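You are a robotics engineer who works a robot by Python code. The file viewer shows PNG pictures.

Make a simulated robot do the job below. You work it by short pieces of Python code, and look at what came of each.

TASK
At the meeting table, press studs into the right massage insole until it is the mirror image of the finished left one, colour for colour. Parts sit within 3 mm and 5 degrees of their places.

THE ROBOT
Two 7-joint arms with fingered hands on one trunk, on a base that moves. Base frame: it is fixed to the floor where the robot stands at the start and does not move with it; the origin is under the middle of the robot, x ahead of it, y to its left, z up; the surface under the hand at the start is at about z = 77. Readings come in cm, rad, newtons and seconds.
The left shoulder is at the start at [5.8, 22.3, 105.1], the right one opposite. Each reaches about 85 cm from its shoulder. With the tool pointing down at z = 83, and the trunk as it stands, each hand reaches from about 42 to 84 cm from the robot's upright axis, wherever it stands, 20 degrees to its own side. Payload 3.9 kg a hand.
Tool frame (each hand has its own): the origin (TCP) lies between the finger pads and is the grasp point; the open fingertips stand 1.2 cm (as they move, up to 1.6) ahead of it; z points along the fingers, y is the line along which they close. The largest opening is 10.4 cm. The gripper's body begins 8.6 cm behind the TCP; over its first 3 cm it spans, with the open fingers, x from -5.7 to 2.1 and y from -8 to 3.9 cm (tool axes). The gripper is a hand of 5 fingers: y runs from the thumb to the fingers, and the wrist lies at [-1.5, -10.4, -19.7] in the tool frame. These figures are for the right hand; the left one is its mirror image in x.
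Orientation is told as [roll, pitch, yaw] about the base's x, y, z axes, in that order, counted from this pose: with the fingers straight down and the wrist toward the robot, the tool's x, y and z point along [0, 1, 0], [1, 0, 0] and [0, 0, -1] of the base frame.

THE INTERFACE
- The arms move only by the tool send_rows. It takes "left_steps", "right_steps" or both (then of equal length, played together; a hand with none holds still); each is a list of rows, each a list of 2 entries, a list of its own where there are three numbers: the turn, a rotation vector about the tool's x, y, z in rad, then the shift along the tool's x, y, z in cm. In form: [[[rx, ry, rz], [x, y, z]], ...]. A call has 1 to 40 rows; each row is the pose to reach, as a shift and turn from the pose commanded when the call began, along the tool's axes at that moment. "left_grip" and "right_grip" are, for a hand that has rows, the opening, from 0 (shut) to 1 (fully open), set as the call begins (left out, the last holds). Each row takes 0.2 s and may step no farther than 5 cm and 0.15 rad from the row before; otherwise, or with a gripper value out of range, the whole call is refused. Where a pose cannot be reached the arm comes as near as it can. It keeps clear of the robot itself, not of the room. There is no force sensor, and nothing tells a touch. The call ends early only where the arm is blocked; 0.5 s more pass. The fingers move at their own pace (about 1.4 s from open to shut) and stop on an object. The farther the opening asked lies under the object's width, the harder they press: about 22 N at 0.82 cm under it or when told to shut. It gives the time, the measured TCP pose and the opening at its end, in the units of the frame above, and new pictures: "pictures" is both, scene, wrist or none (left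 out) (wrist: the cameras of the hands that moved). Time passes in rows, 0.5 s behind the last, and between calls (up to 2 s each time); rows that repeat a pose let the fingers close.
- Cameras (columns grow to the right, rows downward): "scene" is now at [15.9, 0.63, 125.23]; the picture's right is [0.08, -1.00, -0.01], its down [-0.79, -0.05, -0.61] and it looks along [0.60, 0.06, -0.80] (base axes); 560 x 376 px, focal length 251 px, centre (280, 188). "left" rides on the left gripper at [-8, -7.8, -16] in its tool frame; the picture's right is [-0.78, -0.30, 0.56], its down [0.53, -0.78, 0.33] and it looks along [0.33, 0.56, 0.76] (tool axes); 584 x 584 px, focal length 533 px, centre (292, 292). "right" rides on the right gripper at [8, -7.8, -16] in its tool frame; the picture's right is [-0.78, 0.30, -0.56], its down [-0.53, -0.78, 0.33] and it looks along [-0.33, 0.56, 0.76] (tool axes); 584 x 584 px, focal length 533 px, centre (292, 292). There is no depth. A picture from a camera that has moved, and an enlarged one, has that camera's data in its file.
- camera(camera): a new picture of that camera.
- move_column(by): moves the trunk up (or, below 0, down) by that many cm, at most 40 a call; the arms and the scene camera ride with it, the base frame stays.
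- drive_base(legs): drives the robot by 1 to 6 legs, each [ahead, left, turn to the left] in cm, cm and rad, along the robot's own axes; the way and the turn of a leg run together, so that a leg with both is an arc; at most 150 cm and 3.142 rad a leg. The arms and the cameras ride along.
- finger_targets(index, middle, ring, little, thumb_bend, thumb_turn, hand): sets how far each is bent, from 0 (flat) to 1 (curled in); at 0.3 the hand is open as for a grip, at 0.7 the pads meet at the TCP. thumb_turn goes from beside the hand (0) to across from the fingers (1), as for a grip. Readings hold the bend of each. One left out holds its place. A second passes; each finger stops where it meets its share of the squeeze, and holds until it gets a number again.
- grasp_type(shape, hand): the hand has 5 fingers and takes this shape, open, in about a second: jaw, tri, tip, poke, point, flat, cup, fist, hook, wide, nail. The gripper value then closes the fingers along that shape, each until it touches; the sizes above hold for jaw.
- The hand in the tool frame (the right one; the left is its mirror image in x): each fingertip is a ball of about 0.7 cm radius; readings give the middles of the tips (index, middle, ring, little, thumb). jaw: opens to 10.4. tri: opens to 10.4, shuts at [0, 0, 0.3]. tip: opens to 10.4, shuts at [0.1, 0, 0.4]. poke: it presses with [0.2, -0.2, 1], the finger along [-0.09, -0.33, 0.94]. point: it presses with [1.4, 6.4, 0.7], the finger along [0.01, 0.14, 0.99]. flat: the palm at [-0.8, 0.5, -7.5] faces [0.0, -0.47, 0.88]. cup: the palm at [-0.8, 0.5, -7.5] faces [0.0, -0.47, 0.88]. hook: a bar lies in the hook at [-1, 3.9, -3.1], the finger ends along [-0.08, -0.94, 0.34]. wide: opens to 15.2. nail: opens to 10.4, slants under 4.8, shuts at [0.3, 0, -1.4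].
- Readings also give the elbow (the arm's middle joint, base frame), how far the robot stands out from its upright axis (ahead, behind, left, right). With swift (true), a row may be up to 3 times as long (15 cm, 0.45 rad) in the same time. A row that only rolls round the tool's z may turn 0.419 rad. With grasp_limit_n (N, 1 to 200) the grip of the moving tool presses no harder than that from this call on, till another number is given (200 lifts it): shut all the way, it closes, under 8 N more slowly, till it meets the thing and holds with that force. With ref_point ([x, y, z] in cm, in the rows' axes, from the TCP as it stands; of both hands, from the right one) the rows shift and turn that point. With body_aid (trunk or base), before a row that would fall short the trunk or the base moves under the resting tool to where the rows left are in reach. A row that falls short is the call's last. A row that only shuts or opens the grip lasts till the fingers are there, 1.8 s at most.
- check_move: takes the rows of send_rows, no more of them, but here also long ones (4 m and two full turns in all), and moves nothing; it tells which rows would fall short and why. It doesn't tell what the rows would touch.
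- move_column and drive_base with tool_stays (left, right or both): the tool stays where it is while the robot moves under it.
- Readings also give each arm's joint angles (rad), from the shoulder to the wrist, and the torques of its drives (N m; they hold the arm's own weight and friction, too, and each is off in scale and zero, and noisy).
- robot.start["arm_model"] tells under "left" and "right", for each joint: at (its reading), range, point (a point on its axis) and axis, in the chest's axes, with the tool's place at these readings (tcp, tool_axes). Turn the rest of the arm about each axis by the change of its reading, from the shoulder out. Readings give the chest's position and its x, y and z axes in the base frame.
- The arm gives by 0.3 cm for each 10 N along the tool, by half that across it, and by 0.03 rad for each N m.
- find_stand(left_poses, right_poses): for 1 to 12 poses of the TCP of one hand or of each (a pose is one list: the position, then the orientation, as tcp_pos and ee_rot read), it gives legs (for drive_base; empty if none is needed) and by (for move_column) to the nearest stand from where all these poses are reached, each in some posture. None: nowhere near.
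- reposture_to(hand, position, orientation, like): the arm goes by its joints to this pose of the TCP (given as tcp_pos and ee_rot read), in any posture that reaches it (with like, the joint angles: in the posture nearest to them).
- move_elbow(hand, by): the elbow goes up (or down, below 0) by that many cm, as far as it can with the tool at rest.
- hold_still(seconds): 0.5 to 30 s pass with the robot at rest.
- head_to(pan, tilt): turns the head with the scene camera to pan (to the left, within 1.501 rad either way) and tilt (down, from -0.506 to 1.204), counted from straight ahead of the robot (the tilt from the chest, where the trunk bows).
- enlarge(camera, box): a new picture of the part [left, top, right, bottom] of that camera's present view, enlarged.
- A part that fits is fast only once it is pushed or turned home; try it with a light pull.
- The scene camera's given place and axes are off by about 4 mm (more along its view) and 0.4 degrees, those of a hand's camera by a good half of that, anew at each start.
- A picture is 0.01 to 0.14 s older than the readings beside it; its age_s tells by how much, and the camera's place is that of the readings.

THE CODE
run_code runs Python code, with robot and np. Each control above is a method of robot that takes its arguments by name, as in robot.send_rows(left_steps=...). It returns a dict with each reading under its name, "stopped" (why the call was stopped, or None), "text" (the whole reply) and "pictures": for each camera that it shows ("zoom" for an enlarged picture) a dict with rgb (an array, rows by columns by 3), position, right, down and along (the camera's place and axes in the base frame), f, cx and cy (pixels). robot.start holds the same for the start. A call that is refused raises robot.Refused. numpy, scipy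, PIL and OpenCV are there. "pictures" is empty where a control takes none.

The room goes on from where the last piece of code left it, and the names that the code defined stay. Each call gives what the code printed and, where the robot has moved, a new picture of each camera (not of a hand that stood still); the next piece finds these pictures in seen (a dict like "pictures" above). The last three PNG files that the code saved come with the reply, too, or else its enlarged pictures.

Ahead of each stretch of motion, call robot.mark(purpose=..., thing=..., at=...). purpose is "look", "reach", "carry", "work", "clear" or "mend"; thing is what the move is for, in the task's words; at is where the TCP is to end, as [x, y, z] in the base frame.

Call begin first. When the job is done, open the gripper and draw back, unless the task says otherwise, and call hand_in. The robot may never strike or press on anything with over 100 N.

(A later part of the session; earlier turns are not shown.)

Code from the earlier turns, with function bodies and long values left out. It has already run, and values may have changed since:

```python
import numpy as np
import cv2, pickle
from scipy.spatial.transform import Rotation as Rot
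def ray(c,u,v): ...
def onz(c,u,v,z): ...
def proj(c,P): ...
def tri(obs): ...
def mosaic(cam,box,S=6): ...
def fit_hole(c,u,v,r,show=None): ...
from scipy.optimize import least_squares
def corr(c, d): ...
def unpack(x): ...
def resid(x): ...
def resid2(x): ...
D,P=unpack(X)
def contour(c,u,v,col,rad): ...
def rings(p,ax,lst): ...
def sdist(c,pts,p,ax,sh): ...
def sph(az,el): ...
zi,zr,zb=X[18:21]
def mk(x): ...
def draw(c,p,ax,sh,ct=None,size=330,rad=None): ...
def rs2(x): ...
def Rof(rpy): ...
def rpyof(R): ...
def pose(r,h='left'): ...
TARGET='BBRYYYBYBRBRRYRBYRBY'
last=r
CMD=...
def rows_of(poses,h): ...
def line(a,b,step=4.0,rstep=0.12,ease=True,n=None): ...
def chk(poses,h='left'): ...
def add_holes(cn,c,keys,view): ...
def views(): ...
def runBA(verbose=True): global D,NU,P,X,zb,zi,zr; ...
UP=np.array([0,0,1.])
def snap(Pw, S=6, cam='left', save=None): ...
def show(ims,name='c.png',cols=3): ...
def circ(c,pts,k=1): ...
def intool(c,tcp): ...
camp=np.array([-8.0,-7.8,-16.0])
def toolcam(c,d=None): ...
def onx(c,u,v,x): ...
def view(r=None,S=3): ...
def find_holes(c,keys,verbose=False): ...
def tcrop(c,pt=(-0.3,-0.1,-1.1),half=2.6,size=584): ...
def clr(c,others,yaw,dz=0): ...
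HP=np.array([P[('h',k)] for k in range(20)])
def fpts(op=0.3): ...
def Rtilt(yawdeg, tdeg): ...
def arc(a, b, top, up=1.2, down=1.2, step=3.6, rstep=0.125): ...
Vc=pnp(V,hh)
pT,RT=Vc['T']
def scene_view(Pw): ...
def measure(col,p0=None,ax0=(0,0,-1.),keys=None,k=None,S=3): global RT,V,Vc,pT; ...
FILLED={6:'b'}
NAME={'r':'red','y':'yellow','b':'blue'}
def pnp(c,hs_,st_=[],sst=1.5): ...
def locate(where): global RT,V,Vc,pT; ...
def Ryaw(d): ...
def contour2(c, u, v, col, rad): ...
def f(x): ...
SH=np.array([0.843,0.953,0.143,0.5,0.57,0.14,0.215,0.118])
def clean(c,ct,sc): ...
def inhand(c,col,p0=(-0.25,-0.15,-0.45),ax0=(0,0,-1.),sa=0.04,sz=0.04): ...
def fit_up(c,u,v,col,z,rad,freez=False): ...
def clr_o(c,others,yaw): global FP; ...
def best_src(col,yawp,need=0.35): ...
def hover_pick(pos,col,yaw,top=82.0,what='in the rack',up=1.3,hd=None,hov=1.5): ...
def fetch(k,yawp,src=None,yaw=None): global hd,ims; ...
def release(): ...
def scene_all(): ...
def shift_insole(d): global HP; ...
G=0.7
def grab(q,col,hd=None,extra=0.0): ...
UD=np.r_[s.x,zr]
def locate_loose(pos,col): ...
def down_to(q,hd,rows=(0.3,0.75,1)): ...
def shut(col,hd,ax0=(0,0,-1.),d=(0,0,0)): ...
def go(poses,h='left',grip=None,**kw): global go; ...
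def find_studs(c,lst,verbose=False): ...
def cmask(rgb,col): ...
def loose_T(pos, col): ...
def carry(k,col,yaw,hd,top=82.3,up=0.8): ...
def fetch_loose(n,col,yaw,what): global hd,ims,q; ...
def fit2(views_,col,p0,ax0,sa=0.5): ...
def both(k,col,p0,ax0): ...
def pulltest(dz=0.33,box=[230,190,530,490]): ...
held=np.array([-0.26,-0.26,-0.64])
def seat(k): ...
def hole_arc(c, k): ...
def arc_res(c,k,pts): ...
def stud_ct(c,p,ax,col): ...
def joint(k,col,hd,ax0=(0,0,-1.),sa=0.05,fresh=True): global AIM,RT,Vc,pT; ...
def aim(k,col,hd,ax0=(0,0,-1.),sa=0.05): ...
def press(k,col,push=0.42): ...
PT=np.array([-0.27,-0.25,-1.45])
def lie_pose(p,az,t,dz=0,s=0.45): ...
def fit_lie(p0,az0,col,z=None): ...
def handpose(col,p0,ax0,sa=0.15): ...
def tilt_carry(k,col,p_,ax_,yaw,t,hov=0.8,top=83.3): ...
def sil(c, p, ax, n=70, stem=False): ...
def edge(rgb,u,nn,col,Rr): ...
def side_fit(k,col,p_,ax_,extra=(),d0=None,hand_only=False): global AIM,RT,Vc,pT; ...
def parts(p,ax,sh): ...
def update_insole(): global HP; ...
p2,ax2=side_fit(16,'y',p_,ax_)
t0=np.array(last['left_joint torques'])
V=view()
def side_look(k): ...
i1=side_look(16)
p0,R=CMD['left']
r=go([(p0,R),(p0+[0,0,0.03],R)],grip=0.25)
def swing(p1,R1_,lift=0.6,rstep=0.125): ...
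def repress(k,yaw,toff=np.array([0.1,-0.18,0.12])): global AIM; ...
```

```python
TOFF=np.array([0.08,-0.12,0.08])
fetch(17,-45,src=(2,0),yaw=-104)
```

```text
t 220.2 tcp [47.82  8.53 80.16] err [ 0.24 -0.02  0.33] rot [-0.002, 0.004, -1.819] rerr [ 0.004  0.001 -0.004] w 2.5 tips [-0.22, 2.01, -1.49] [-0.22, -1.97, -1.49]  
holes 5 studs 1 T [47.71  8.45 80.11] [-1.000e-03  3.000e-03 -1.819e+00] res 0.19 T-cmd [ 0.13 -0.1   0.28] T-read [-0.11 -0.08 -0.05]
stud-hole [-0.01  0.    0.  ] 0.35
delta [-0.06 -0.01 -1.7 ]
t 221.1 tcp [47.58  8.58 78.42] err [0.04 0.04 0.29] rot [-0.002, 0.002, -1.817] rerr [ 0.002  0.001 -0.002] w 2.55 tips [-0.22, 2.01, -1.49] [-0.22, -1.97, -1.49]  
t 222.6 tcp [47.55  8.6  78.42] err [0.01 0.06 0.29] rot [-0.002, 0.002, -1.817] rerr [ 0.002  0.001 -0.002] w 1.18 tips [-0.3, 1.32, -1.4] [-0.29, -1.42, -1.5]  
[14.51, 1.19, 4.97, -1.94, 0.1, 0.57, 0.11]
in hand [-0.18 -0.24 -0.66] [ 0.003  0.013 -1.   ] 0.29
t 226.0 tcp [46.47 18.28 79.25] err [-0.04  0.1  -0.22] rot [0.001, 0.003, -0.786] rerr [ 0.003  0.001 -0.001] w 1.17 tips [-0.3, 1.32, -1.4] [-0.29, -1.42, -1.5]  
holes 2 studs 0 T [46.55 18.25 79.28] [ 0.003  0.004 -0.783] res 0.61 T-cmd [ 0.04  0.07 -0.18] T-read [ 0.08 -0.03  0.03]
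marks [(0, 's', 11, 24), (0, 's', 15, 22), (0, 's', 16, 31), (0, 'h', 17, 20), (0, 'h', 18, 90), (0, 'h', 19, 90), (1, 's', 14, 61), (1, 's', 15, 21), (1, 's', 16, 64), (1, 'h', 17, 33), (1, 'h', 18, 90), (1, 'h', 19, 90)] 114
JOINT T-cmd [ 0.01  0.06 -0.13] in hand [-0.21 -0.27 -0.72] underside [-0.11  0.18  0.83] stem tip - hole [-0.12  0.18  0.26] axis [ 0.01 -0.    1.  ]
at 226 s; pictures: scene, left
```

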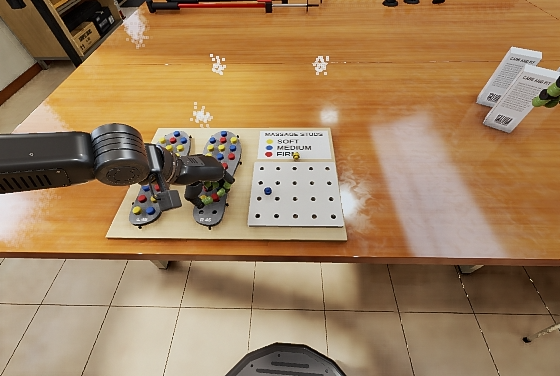

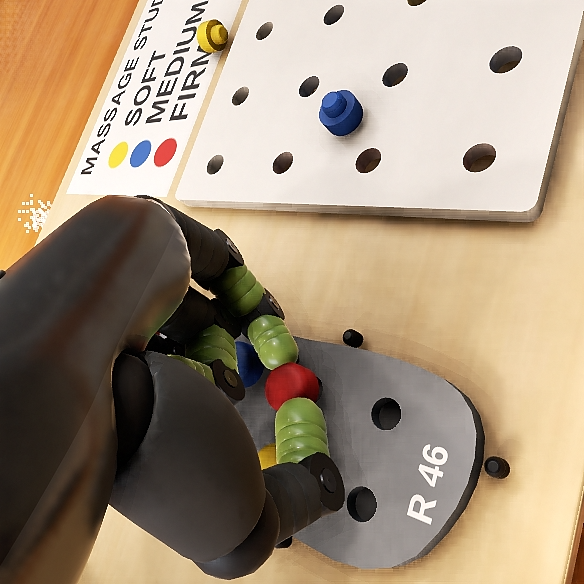

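```python
seat(17)
def fit_ud(p0):
    locate('rack');A6=snap(p0+[0,0,0.8],S=6);A6.update({k_:Vc[k_] for k_ in ('position','right','down','along')})
    sc=A6['f']/np.dot(p0-A6['position'],A6['along'])
    ct=clean(A6,contour2(A6,*proj(A6,p0+[0,0,0.7]),'b',1.7*sc),sc)
    s=least_squares(lambda x:sdist(A6,ct,np.r_[x,zr+1.013],-UP,SH),p0[:2],loss='cauchy',f_scale=1);q=np.r_[s.x,zr]
    print('UD',q.round(2),np.median(abs(s.fun)).round(2),'pinch in T',(RT.T@(q+[0,0,0.76]-pT)).round(2))
    return q,draw(A6,q+[0,0,1.013],-UP,SH,ct,size=584,rad=1.8*sc)
PT=np.array([-0.29,-0.26,-1.42])
R=Rtilt(-87,-22);tp=UD+[0,0,0.76]-R@PT
robot.mark(purpose='mend',thing='upside-down blue stud on the rack',at=tp.round(1).tolist())
path=arc(CMD['left'],(tp+[0,0,1.7]-TOFF,R),82.8,up=1.4,down=1.0)
res=robot.check_move(left_steps=rows_of(path,'left'))['text'];print(res);assert res.startswith('every')
r=go(path);print(r['left_joint torques']);q,im=fit_ud(UD);show([im,scene_view(UD)['rgb']])
```

```text
t 226.6 tcp [46.54 18.14 79.14] err [-0.05  0.09 -0.2 ] rot [0.002, 0.003, -0.786] rerr [ 0.004  0.001 -0.001] w 1.17 tips [-0.3, 1.32, -1.4] [-0.29, -1.42, -1.5]  
holes 2 studs 0 T [46.66 18.07 79.23] [ 0.004  0.003 -0.785] res 0.32 T-cmd [ 0.07  0.01 -0.11] T-read [ 0.12 -0.07  0.09]
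marks [(0, 's', 11, 15), (0, 's', 13, 43), (0, 's', 15, 18), (0, 's', 16, 34), (0, 'h', 17, 16), (0, 'h', 18, 88), (0, 'h', 19, 90), (1, 's', 14, 67), (1, 's', 15, 31), (1, 's', 16, 59), (1, 'h', 17, 17), (1, 'h', 18, 90), (1, 'h', 19, 90)] 119
JOINT T-cmd [ 0.06  0.01 -0.1 ] in hand [-0.2  -0.26 -0.7 ] underside [0.03 0.   0.72] stem tip - hole [0.02 0.01 0.15] axis [ 0.02 -0.02  1.  ]
t 228.2 tcp [46.76 17.98 78.3 ] err [ 0.18 -0.06  0.36] rot [0.005, -0.007, -0.786] rerr [-0.001 -0.008 -0.001] w 1.29 tips [-0.4, 1.27, -1.35] [-0.16, -1.56, -1.47]  
dtorque [-2.13 -0.28 -1.78  1.42  0.01 -0.22 -0.04]
holes 2 studs 0 T [46.7  18.03 78.38] [ 0.006 -0.007 -0.784] res 0.58 T-cmd [ 0.12 -0.01  0.44] T-read [-0.06  0.05  0.08]
marks [(0, 's', 13, 33), (0, 's', 15, 19), (0, 's', 16, 29), (0, 'h', 18, 73), (0, 'h', 19, 90), (1, 's', 14, 30), (1, 's', 16, 37), (1, 'h', 18, 71), (1, 'h', 19, 90)] 112
JOINT T-cmd [ 0.09 -0.02  0.51] in hand [-0.21 -0.3  -0.82] underside [ 0.   -0.01  0.05] stem tip - hole [ 0.   -0.02 -0.52] axis [-0.    0.01  1.  ]
t 229.8 tcp [46.64 18.14 78.35] err [ 0.06  0.1  -0.04] rot [0.004, -0.001, -0.785] rerr [ 0.002 -0.004  0.   ] w 2.48 tips [-0.23, 1.75, -1.35] [-0.22, -2.0, -1.57]  
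every row is in reach
left fingertips at the last pose, as now bent (base frame): [[49.3, 5.0, 81.4], [51.8, 7.3, 85.0], [53.5, 7.6, 85.1], [54.8, 7.7, 85.1], [49.2, 8.8, 81.5]]
t 233.0 tcp [48.87  6.78 80.18] err [0.01 0.05 0.18] rot [-0.38, -0.002, -1.516] rerr [-0.002 -0.004  0.002] w 2.57 tips [-0.2, 1.89, -1.35] [-0.31, -1.97, -1.49]  
[16.03, 0.5, 5.28, -1.72, 0.47, 0.11, 0.1]
holes 12 studs 0 T [48.93  6.53 80.12] [-0.38   0.002 -1.514] res 0.42 T-cmd [ 0.07 -0.2   0.11] T-read [ 0.06 -0.25 -0.06]
UD [49.15  6.92 79.05] 0.53 pinch in T [ 0.34 -0.38  0.2 ]
at 233 s; pictures: scene, left, seat.png, c.png
```

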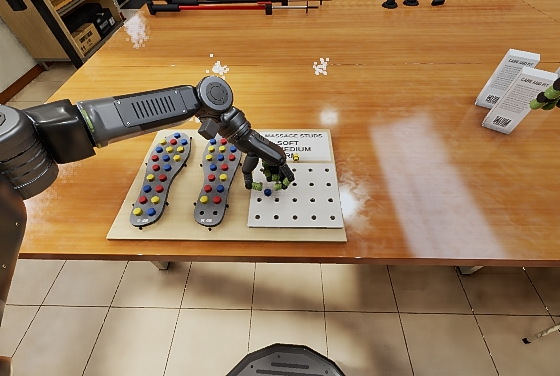

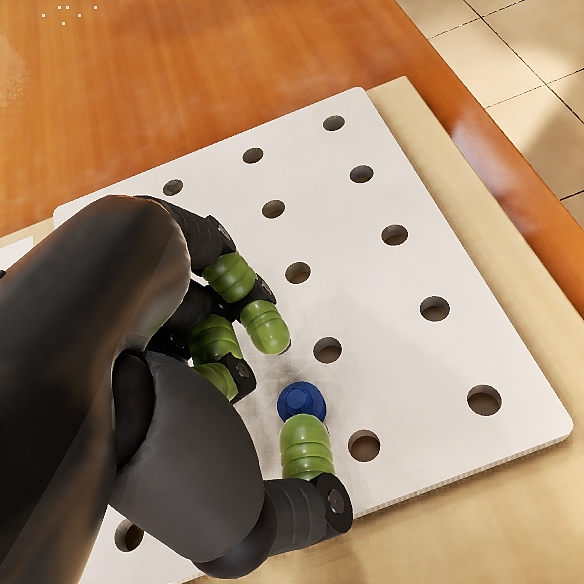

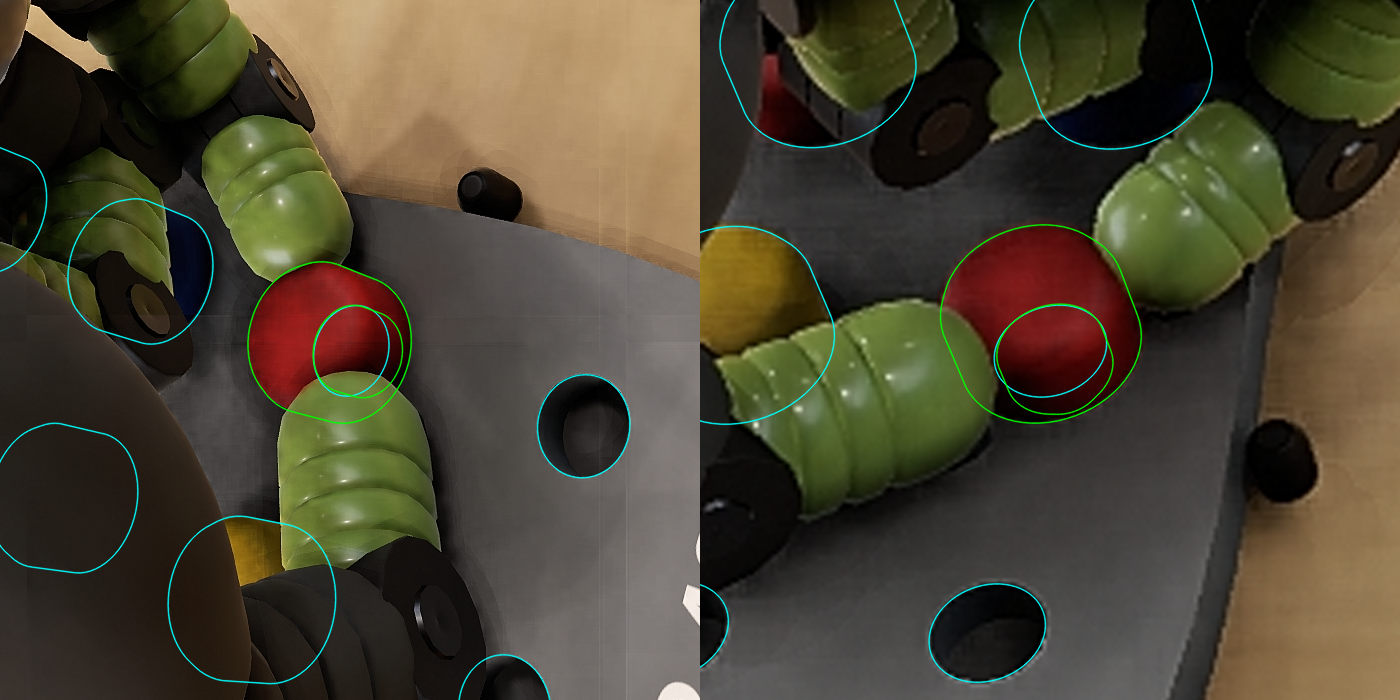

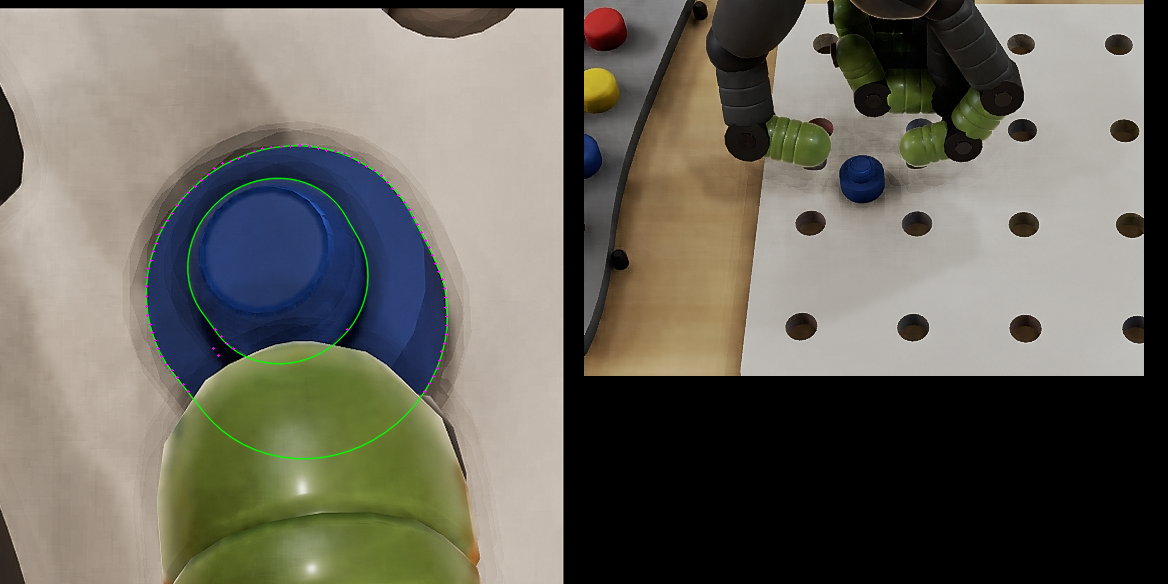

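```python
down_to(q+[0,0,0.74],PT);print(last['left_joint torques'])
q,im=fit_ud(q);show([im,scene_view(UD)['rgb']])
```

```text
delta [-0.02  0.12 -1.76]
t 234.1 tcp [48.83  6.78 78.56] err [-0.01 -0.04  0.31] rot [-0.38, -0.002, -1.516] rerr [-0.002 -0.004  0.002] w 2.57 tips [-0.2, 1.89, -1.35] [-0.31, -1.97, -1.49]  
[15.82, 1.32, 4.92, -1.04, 0.34, 0.23, 0.19]
holes 12 studs 0 T [48.89  6.59 78.36] [-0.38   0.002 -1.515] res 0.23 T-cmd [ 0.05 -0.23  0.11] T-read [ 0.06 -0.19 -0.2 ]
UD [49.15  6.93 79.05] 0.49 pinch in T [-0.28 -0.33 -1.45]
at 234 s; pictures: scene, left, c.png
```

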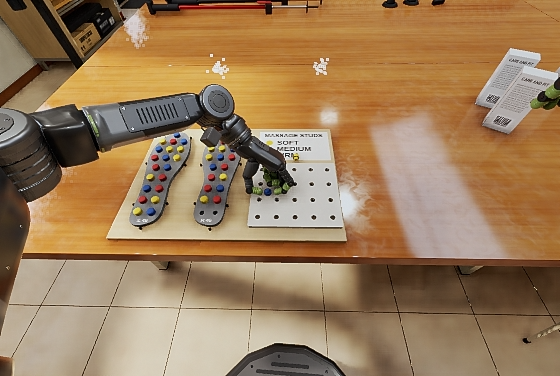

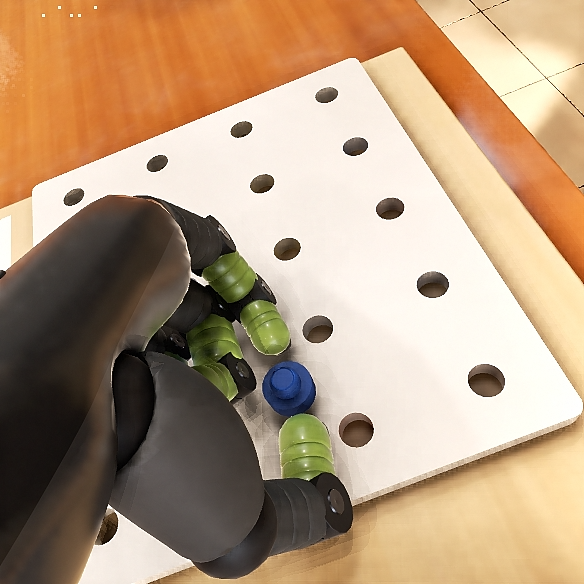

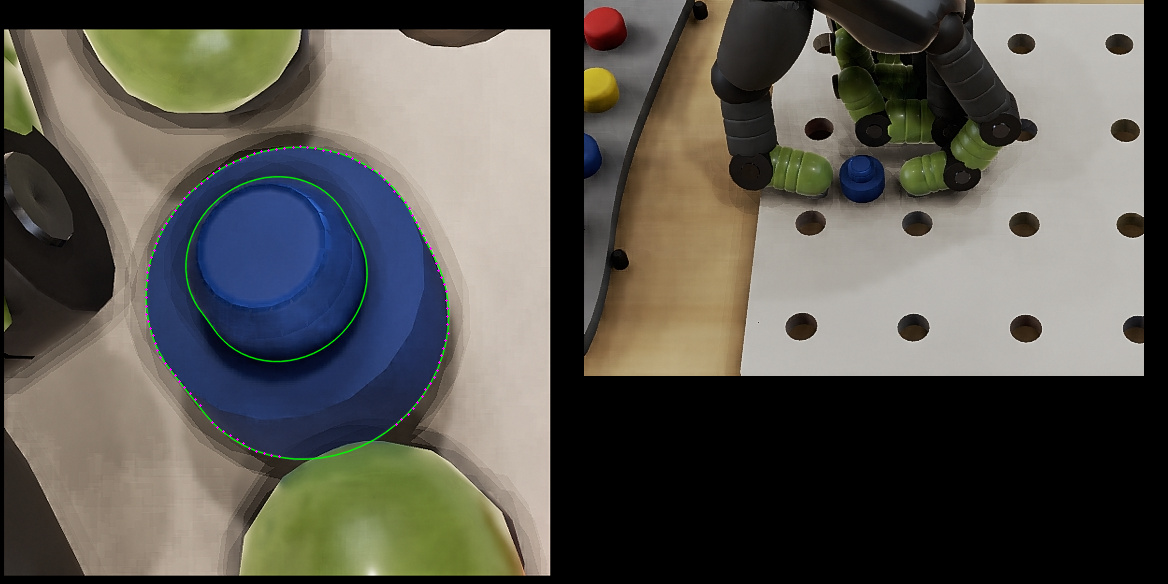

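```python
p0,R=CMD['left']
r=go([(p0-[0,0,0.04],R)],grip=0.0,grasp_limit_n=5);
if r['left_gripper_width']>1.6: r=go([CMD['left']])
print(r['left_joint torques'])
axT=RT.T@(-UP);axT[1]=0;axT/=np.linalg.norm(axT);pU=RT.T@(q+[0,0,1.013]-pT)+[0,0.07,0]
p_,ax_,im=handpose('b',pU,axT,sa=0.08);show([im,scene_view(UD)['rgb']])
```

```text
t 234.9 tcp [48.83  6.76 78.56] err [-0.01 -0.06  0.35] rot [-0.38, -0.003, -1.516] rerr [-0.003 -0.004  0.002] w 1.4 tips [-0.34, 1.34, -1.31] [-0.29, -1.61, -1.44]  
[14.8, 0.83, 4.4, -1.78, 0.11, 0.08, 0.13]
in hand [-0.41 -0.25 -1.67] [0.374 0.029 0.927] pinch [-0.24 -0.23 -1.25] angle 158.0 0.52
at 235 s; pictures: scene, left, c.png
```

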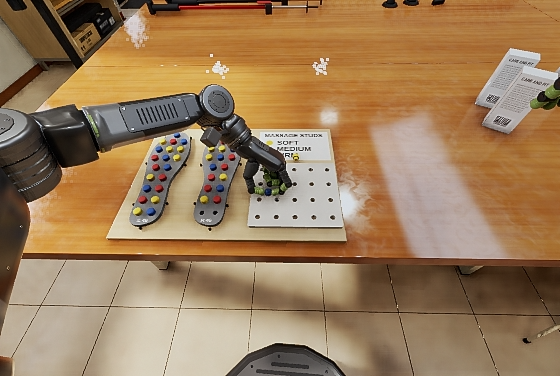

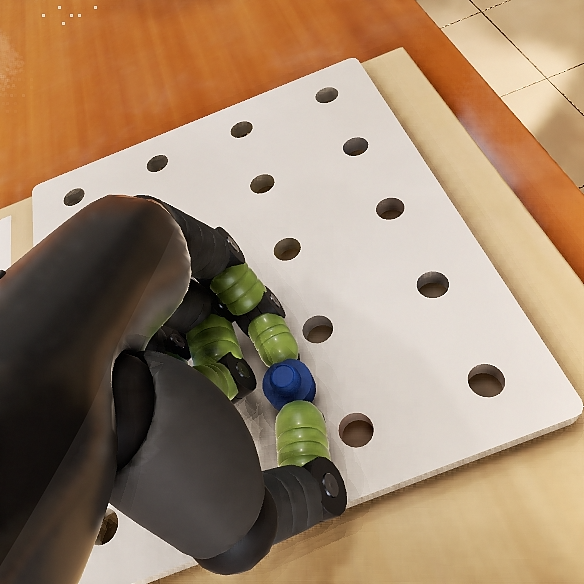

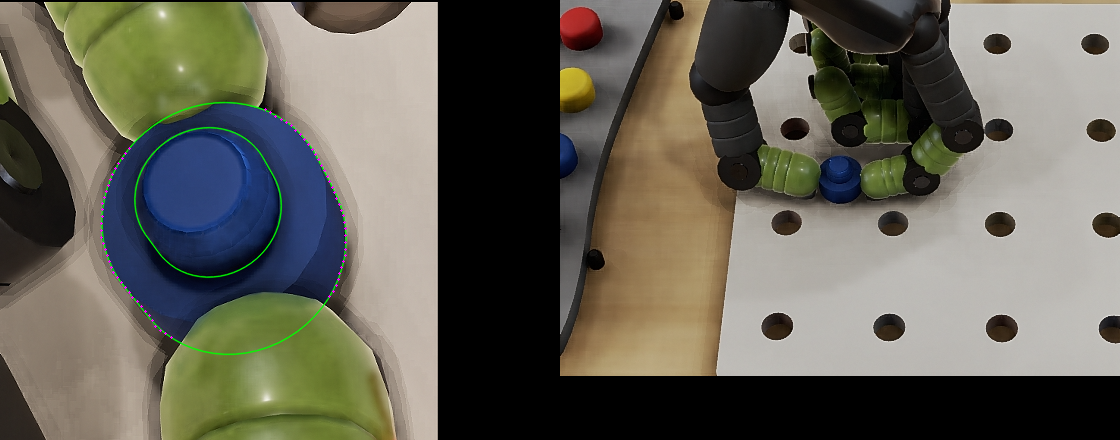

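```python
R=Rtilt(-87,61);cen=p_+0.37*ax_
tp=np.array([49.2,6.9,zr+0.87+0.35])-R@cen
robot.mark(purpose='mend',thing='roll the blue stud onto its side on the rack',at=(tp-[0,0,0.35]).round(1).tolist())
p0,R0_=CMD['left']
path=[(p0+[0,0,0.45],R0_)]+swing(tp-[0.05,-0.18,0.15],R,lift=1.0)
print((R@ax_).round(2),[(p+R_@camp).round(1).tolist() for p,R_ in path[-2:]],[(p+R_@PT)[2].round(2) for p,R_ in path])
res=robot.check_move(left_steps=rows_of(path,'left'))['text'];assert res.startswith('every'),res
r=go(path);print(r['left_elbow'])
locate('rack');p2,ax2,im=handpose('b',p_,ax_,sa=0.1)
print('centre above rack',(pT+RT@(p2+0.37*ax2)-[0,0,zr]).round(2),'axis',(RT@ax2).round(2))
def side_look(k=None,ang=-108):
    z=robot.enlarge(camera='left',box=[205,285,395,475])['pictures']['zoom']
    M=cv2.getRotationMatrix2D((292,292),ang,1);return cv2.warpAffine((255*(z['rgb']/255.)**0.7).astype(np.uint8),M,(584,584))
show([im,side_look()])
```

```text
[ 0.99  0.02 -0.12] [[32.2, 13.8, 81.4], [32.2, 13.8, 80.5]] [np.float64(80.08), np.float64(80.63), np.float64(80.61), np.float64(80.59), np.float64(80.56), np.float64(80.53), np.float64(80.49), np.float64(80.45), np.float64(80.41), np.float64(80.37), np.float64(80.33), np.float64(80.29), np.float64(80.25), np.float64(80.22), np.float64(80.19), np.float64(80.16), np.float64(80.14)]
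t 238.9 tcp [50.46  7.12 79.7 ] err [ 0.01  0.21 -0.01] rot [1.068, 0.002, -1.519] rerr [ 0.002 -0.003 -0.001] w 1.26 tips [-0.43, 1.28, -1.35] [-0.29, -1.41, -1.46]  
[27.96, 45.66, 98.17]
holes 0 studs 0 T [50.66  6.99 79.7 ] [ 1.068  0.003 -1.517] res 0 T-cmd [ 0.21  0.08 -0.01] T-read [ 0.2  -0.13 -0.  ]
in hand [-0.41 -0.22 -1.62] [0.372 0.018 0.928] pinch [-0.24 -0.21 -1.2 ] angle 158.1 1.4
centre above rack [49.4   7.13  1.03] axis [ 0.99  0.04 -0.12]
at 239 s; pictures: scene, left, c.png
```

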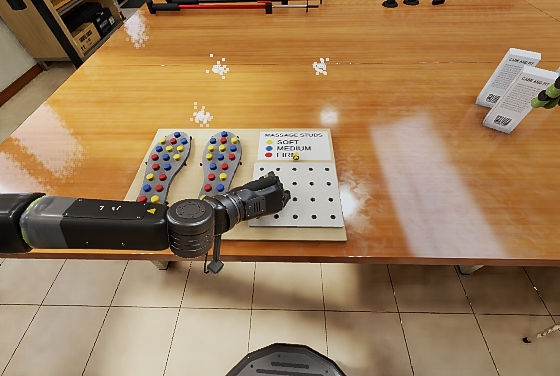

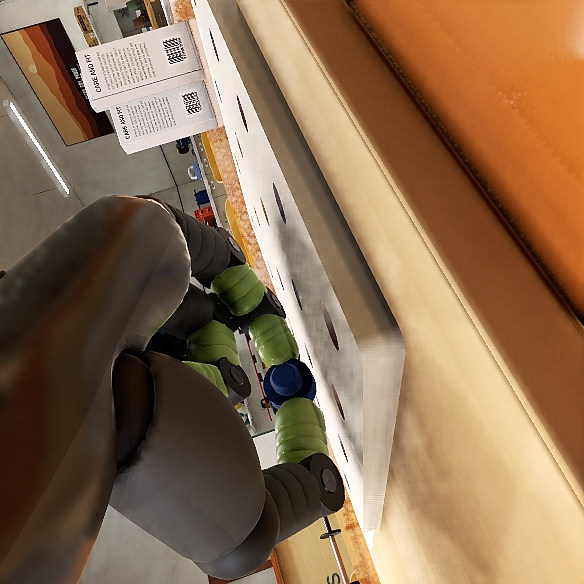

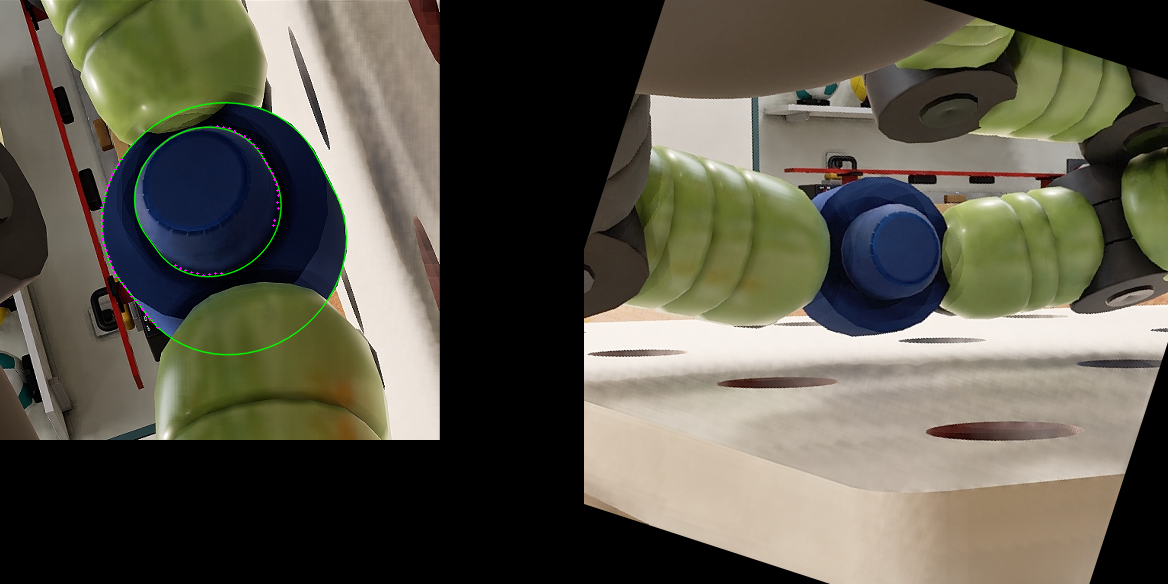

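```python
def slit(c,pos):
    uv=proj(c,pos);sc=c['f']/np.dot(pos-c['position'],c['along']);r_=int(0.95*sc);x0,y0=int(uv[0])-r_,int(uv[1])-r_
    if x0<0 or y0<0 or x0+2*r_>c['rgb'].shape[1] or y0+2*r_>c['rgb'].shape[0]:return None
    g=c['rgb'][y0:y0+2*r_,x0:x0+2*r_].astype(float).mean(2);bg=cv2.medianBlur(g.astype(np.uint8),41).astype(float)
    m=((g<0.8*bg)&(bg>120)).astype(np.uint8);n,lab,st,cen=cv2.connectedComponentsWithStats(m)
    best=None
    for i in range(1,n):
        pts=np.argwhere(lab==i)[:,::-1].astype(np.float32)
        if len(pts)<30:continue
        (cx,cy),(w,h),a=cv2.minAreaRect(pts)
        if 0.85*sc<max(w,h)<1.35*sc and min(w,h)<0.3*sc:
            d=np.hypot(cx-r_,cy-r_)
            if best is None or d<best[0]:best=(d,np.array([cx+x0+.5,cy+y0+.5]))
    return None if best is None else best[1]
cc=corr(V,D['left']);hh=[(k_,slit(cc,P[k_])) for k_ in [('r',(2,0)),('r',(2,1)),('r',(2,2)),('r',(3,0)),('r',(3,1)),('r',(3,2)),('r',(3,3)),('r',(1,0))]];hh=[h for h in hh if h[1] is not None]
print([(k_,(uv-proj(cc,P[k_])).round(0)) for k_,uv in hh])
Vc=pnp(V,hh);pT,RT=Vc['T'];print(Vc['res'],'centre above rack',(pT+RT@(p_+0.37*ax_)-[0,0,zr]).round(2),(pT-CMD['left'][0]).round(2))
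```

```text
[(('r', (2, 1)), array([-47.,  23.])), (('r', (2, 2)), array([12.,  5.])), (('r', (3, 0)), array([18., 10.])), (('r', (3, 1)), array([16.,  7.])), (('r', (3, 2)), array([15.,  7.])), (('r', (3, 3)), array([14.,  7.])), (('r', (1, 0)), array([11.,  3.]))]
84.37181383720551 centre above rack [49.29  7.08  1.17] [ 0.14 -0.    0.1 ]
at 239 s; pictures: none, as the robot has not moved
```

```python
p0,R=CMD['left'];t0=np.array(last['left_joint torques'])
r=go([(p0-[0,0,0.18],R),(p0-[0,0,0.3],R)]);print(np.array(r['left_joint torques'])-t0)
i1=side_look()
r=go([CMD['left'],CMD['left']],grip=0.26)
show([i1,side_look()])
```

```text
t 239.4 tcp [50.48  7.3  79.6 ] err [0.03 0.39 0.19] rot [1.068, 0.002, -1.519] rerr [ 0.002 -0.003 -0.001] w 1.26 tips [-0.43, 1.28, -1.35] [-0.29, -1.41, -1.46]  
[-0.01  0.05  0.04  0.11 -0.04 -0.32  0.04]
t 241.0 tcp [50.46  7.28 79.59] err [0.01 0.37 0.18] rot [1.068, 0.003, -1.519] rerr [ 0.003 -0.003 -0.001] w 2.68 tips [-0.2, 2.06, -1.3] [-0.2, -2.21, -1.49]
at 241 s; pictures: scene, left, c.png
```

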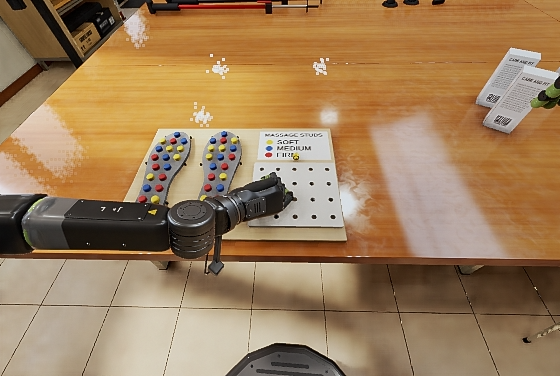

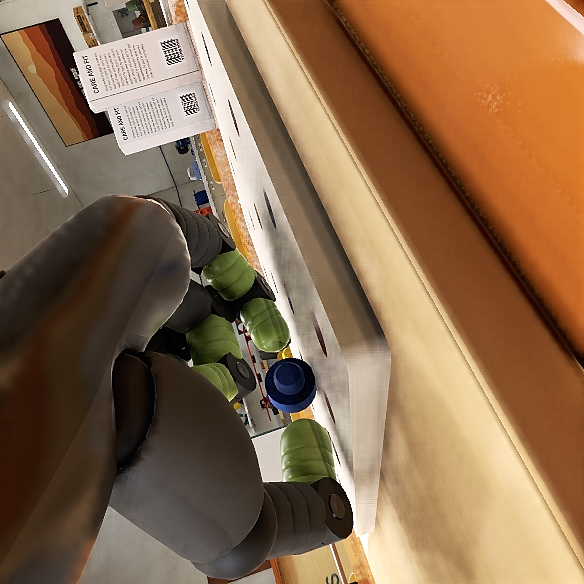

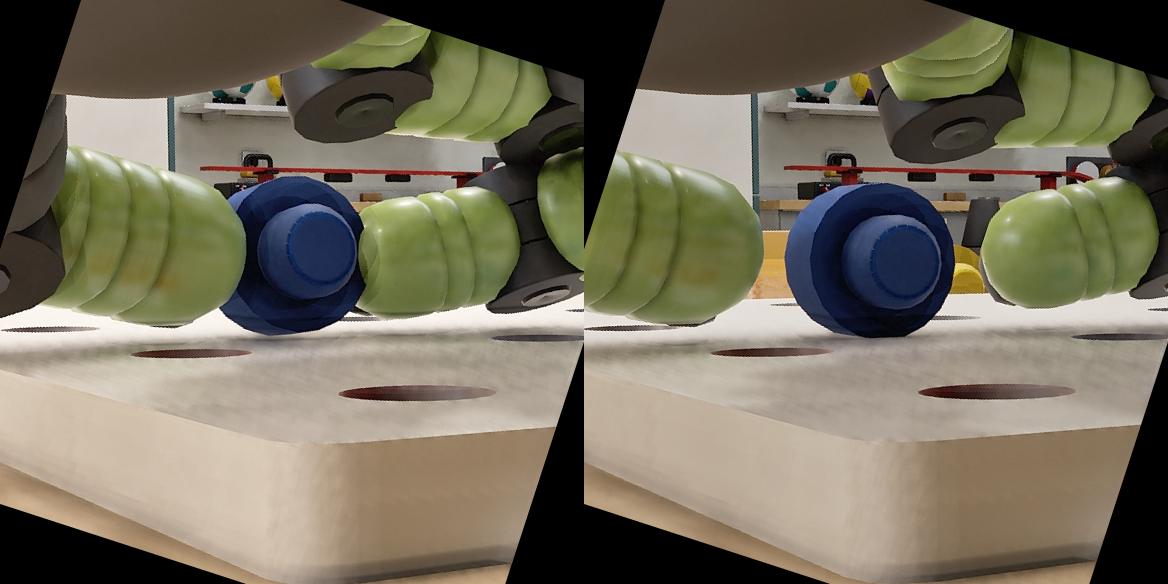

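```python
pl_=np.array([48.95,7.15,zr+0.843]);az=np.radians(2.3)
tp,R=lie_pose(pl_,az,-25)
robot.mark(purpose='reach',thing='blue stud lying on the rack',at=tp.round(1).tolist())
path=swing(tp+[0,0,0.8]-[0.07,-0.2,0.11],R,lift=0.6)
res=robot.check_move(left_steps=rows_of(path,'left'))['text'];assert res.startswith('every'),res
r=go(path);print(r['left_joint torques'])
p,az,im=fit_lie(pl_,az,'b');show([im,scene_view(p)['rgb']])
```

```text
t 244.7 tcp [49.08  7.18 79.32] err [0.08 0.09 0.15] rot [-0.431, -0.005, -1.53] rerr [-0.005 -0.006  0.001] w 2.68 tips [-0.2, 2.06, -1.3] [-0.2, -2.21, -1.49]  
[16.26, 0.73, 5.3, -1.79, 0.41, 0.05, 0.15]
holes 12 studs 0 T [49.11  6.96 79.25] [-0.43  -0.002 -1.529] res 0.49 T-cmd [ 0.1  -0.14  0.08] T-read [ 0.03 -0.22 -0.07]
lying [48.86  7.05 79.89] az 1.8 res 0.72 pinch point in T [-0.08 -0.09 -0.67] axis in T [ 0.91  0.01 -0.42]
at 245 s; pictures: scene, left, c.png
```

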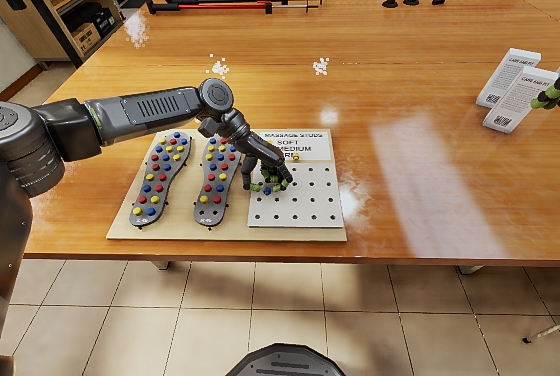

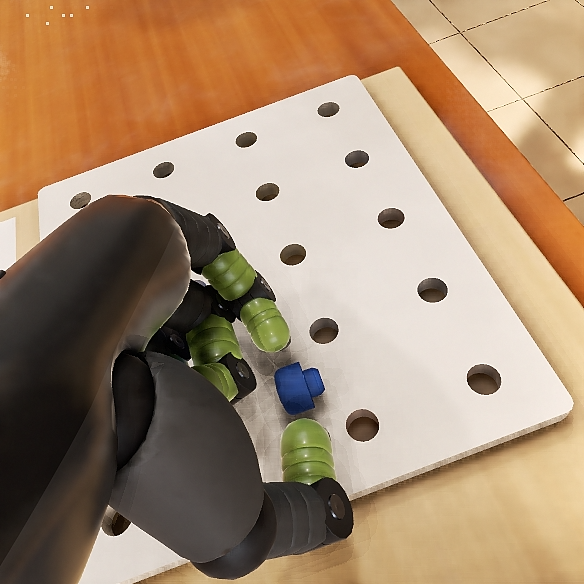

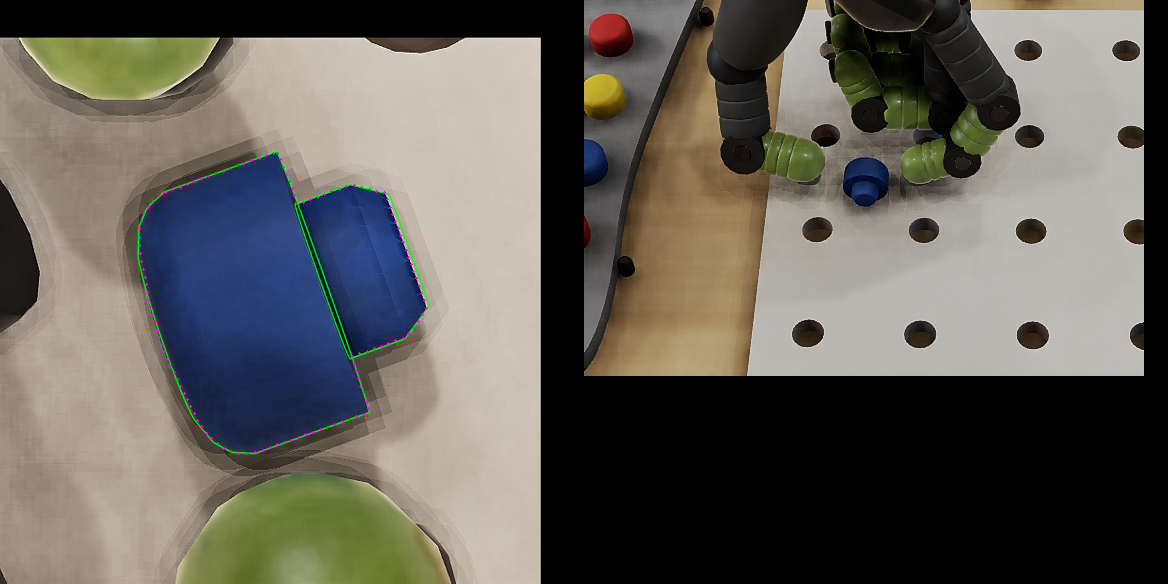

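```python
PT=np.array([-0.3,-0.26,-1.40])
def grab_lie(p,az,col,rows=(0.55,1)):
    down_to(p+0.45*sph(az,0),PT,rows=rows);print(last['left_joint torques'])
    p,az,im0=fit_lie(p,az,col);d=p+0.45*sph(az,0)-pT-RT@PT;print('off',d.round(2));show([im0])
    p0,R=CMD['left'];yT=RT[:,1];dy=d@yT;dd=d-yT*dy
    if abs(dd[2])>0.11 or np.hypot(*dd[:2])>0.13 or abs(dy)>0.25: go([(p0+0.7*d,R)])
    r=go([CMD['left']],grip=0.0,grasp_limit_n=5)
    axT=RT.T@sph(az,0);axT[1]=0;axT/=np.linalg.norm(axT)
    p_,ax_,im=handpose(col,PT-0.45*axT,axT);show([im0,im]);return p_,ax_
p_,ax_=grab_lie(p,az,'b')
```

```text
delta [-0.1  -0.17 -0.75]
t 245.4 tcp [48.96  6.93 78.46] err [ 0.03 -0.04  0.04] rot [-0.43, -0.002, -1.53] rerr [-0.002 -0.006  0.001] w 2.68 tips [-0.2, 2.06, -1.3] [-0.2, -2.21, -1.49]  
[16.1, 0.45, 5.31, -2.1, 0.38, 0.35, 0.13]
holes 12 studs 0 T [48.99  6.79 78.45] [-4.290e-01  1.000e-03 -1.528e+00] res 0.32 T-cmd [ 0.05 -0.18  0.03] T-read [ 0.03 -0.14 -0.01]
lying [48.85  7.05 79.89] az 1.9 res 0.57 pinch point in T [-0.3  -0.26 -1.45] axis in T [ 0.91  0.01 -0.42]
off [ 0.02 -0.    0.05]
t 247.0 tcp [48.94  6.92 78.47] err [ 0.01 -0.05  0.05] rot [-0.428, -0.002, -1.53] rerr [-0.002 -0.008  0.001] w 1.12 tips [-0.35, 1.15, -1.34] [-0.27, -1.49, -1.49]  
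in hand [-0.71 -0.23 -1.18] [ 0.91   0.011 -0.415] pinch [-0.3  -0.22 -1.37] angle 65.5 1.19
at 247 s; pictures: scene, left, c.png
```

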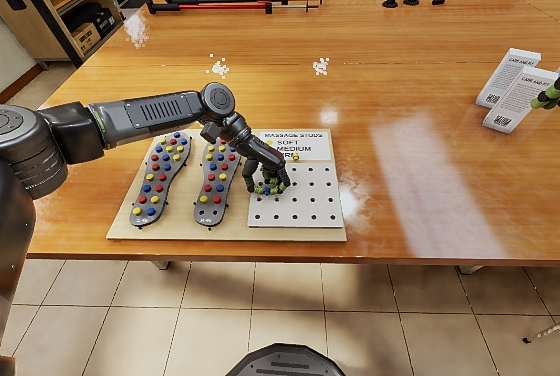

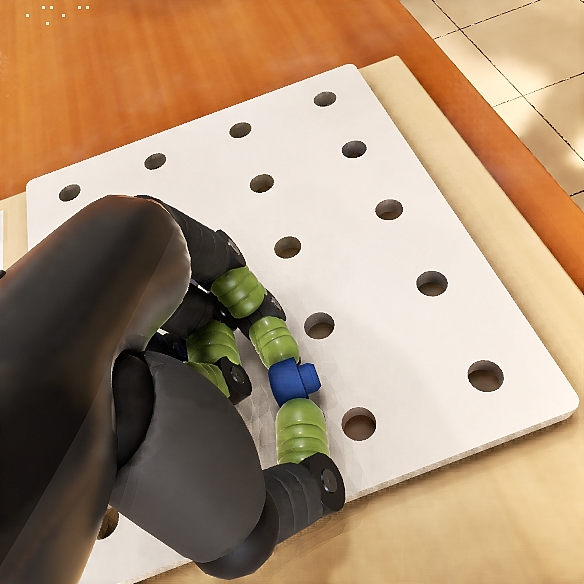

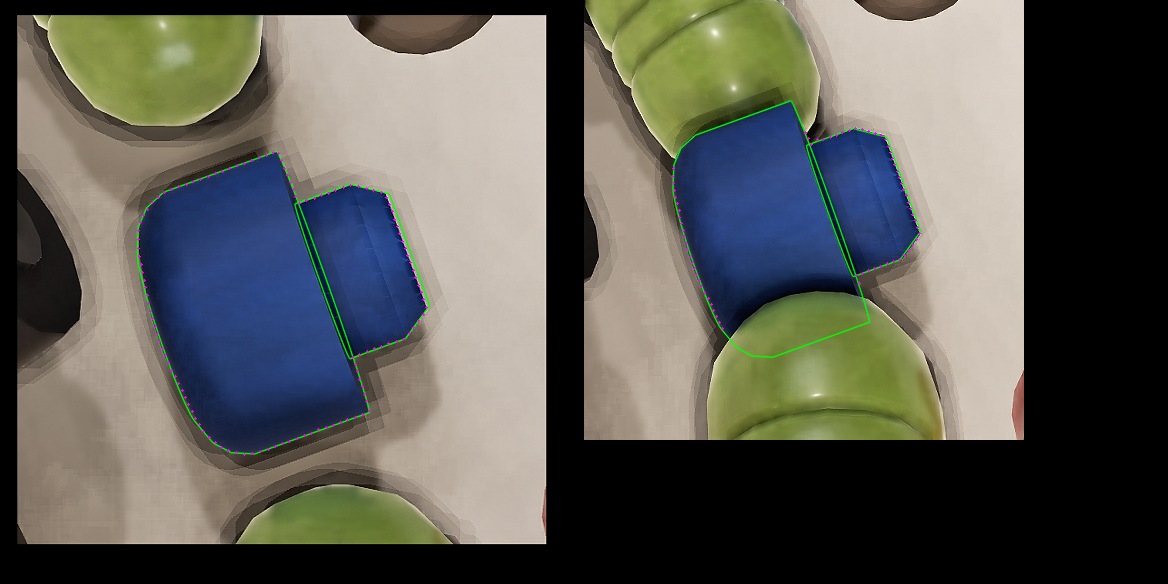

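```python
tilt_carry(18,'b',p_,ax_,-87,61,hov=0.8,top=83.0)
V=view();p2,ax2=side_fit(18,'b',p_,ax_)
```

```text
axis [ 0.08 -0.01  1.  ] rows 23 camera [[27.1, 26.1, 86.3], [26.7, 26.8, 84.9], [26.4, 27.2, 83.7], [26.2, 27.6, 82.8], [26.2, 27.7, 82.3], [26.2, 27.7, 81.3]]
t 252.7 tcp [44.55 20.9  80.52] err [ 0.11  0.09 -0.02] rot [1.064, -0.001, -1.519] rerr [-0.001  0.001 -0.001] w 1.08 tips [-0.35, 1.15, -1.34] [-0.16, -1.51, -1.44]  
[12.36, 54.58, 102.17] [1.445, 1.419, -1.845, 2.4, -0.232, -0.384, 0.237]
edges 231 0.23 d [ 0.032 -0.014 -0.245  0.002 -0.002 -0.001] sd [0.012 0.008 0.022] T-cmd [-0.1   0.01  0.16] T-read [-0.22 -0.09  0.18]
in hand [-0.69 -0.24 -1.18] [ 0.89   0.091 -0.447] 32 | stem tip - hole [-0.13  0.17  0.88] axis [ 0.05 -0.09  1.  ]
at 253 s; pictures: scene, left, c.png
```

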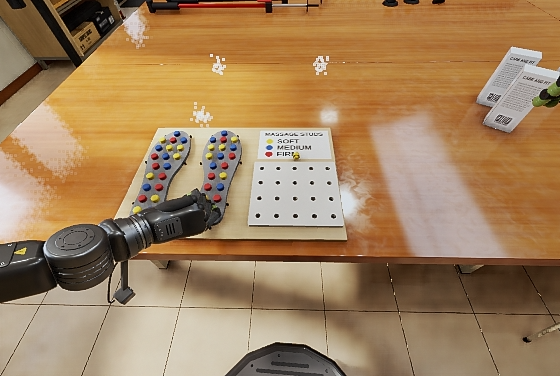

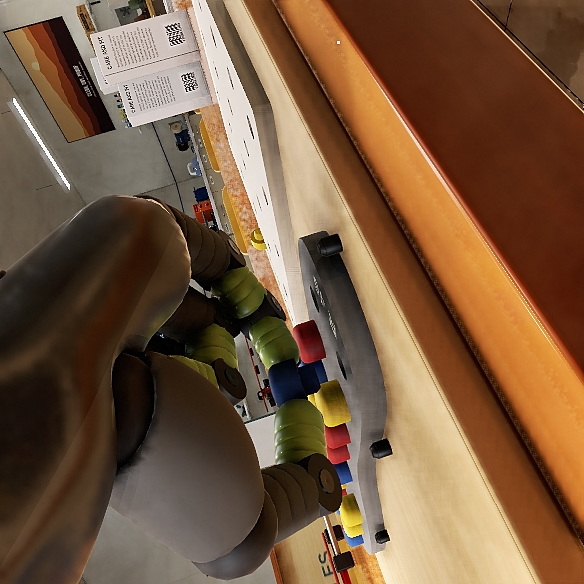

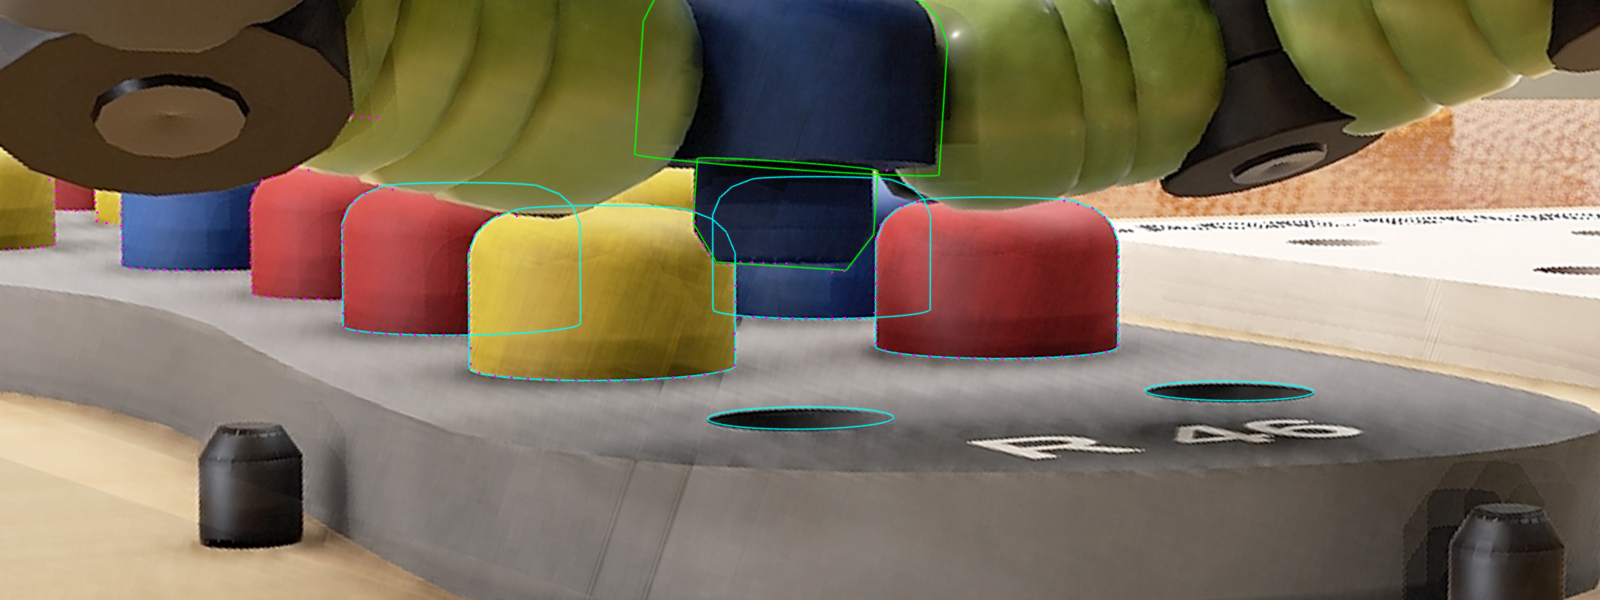

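```python
e=pT+RT@(p_-0.57*ax_)-HP[18];print(e.round(2))
p0,R=CMD['left'];d=-e*[G,G,1]+[0,0,0.17]
go([(p0+d*[1,1,0.6],R),(p0+d,R)])
V=view();p2,ax2=side_fit(18,'b',p_,ax_);print((pT+RT@(p_-0.57*ax_)-HP[18]).round(2))
```

```text
[-0.16  0.11  0.86]
t 253.5 tcp [44.69 20.82 79.93] err [0.14 0.09 0.08] rot [1.064, 0.001, -1.52] rerr [ 0.001  0.001 -0.002] w 1.08 tips [-0.35, 1.15, -1.34] [-0.16, -1.51, -1.44]  
edges 135 0.23 d [-0.102  0.024 -0.211  0.001 -0.002  0.   ] sd [0.015 0.012 0.033] T-cmd [-0.07  0.04  0.2 ] T-read [-0.22 -0.05  0.12]
in hand [-0.69 -0.27 -1.18] [ 0.92   0.031 -0.39 ] 23 | stem tip - hole [-0.02  0.12  0.23] axis [ 0.11 -0.02  0.99]
[-0.01  0.07  0.21]
at 254 s; pictures: scene, left, c.png
```

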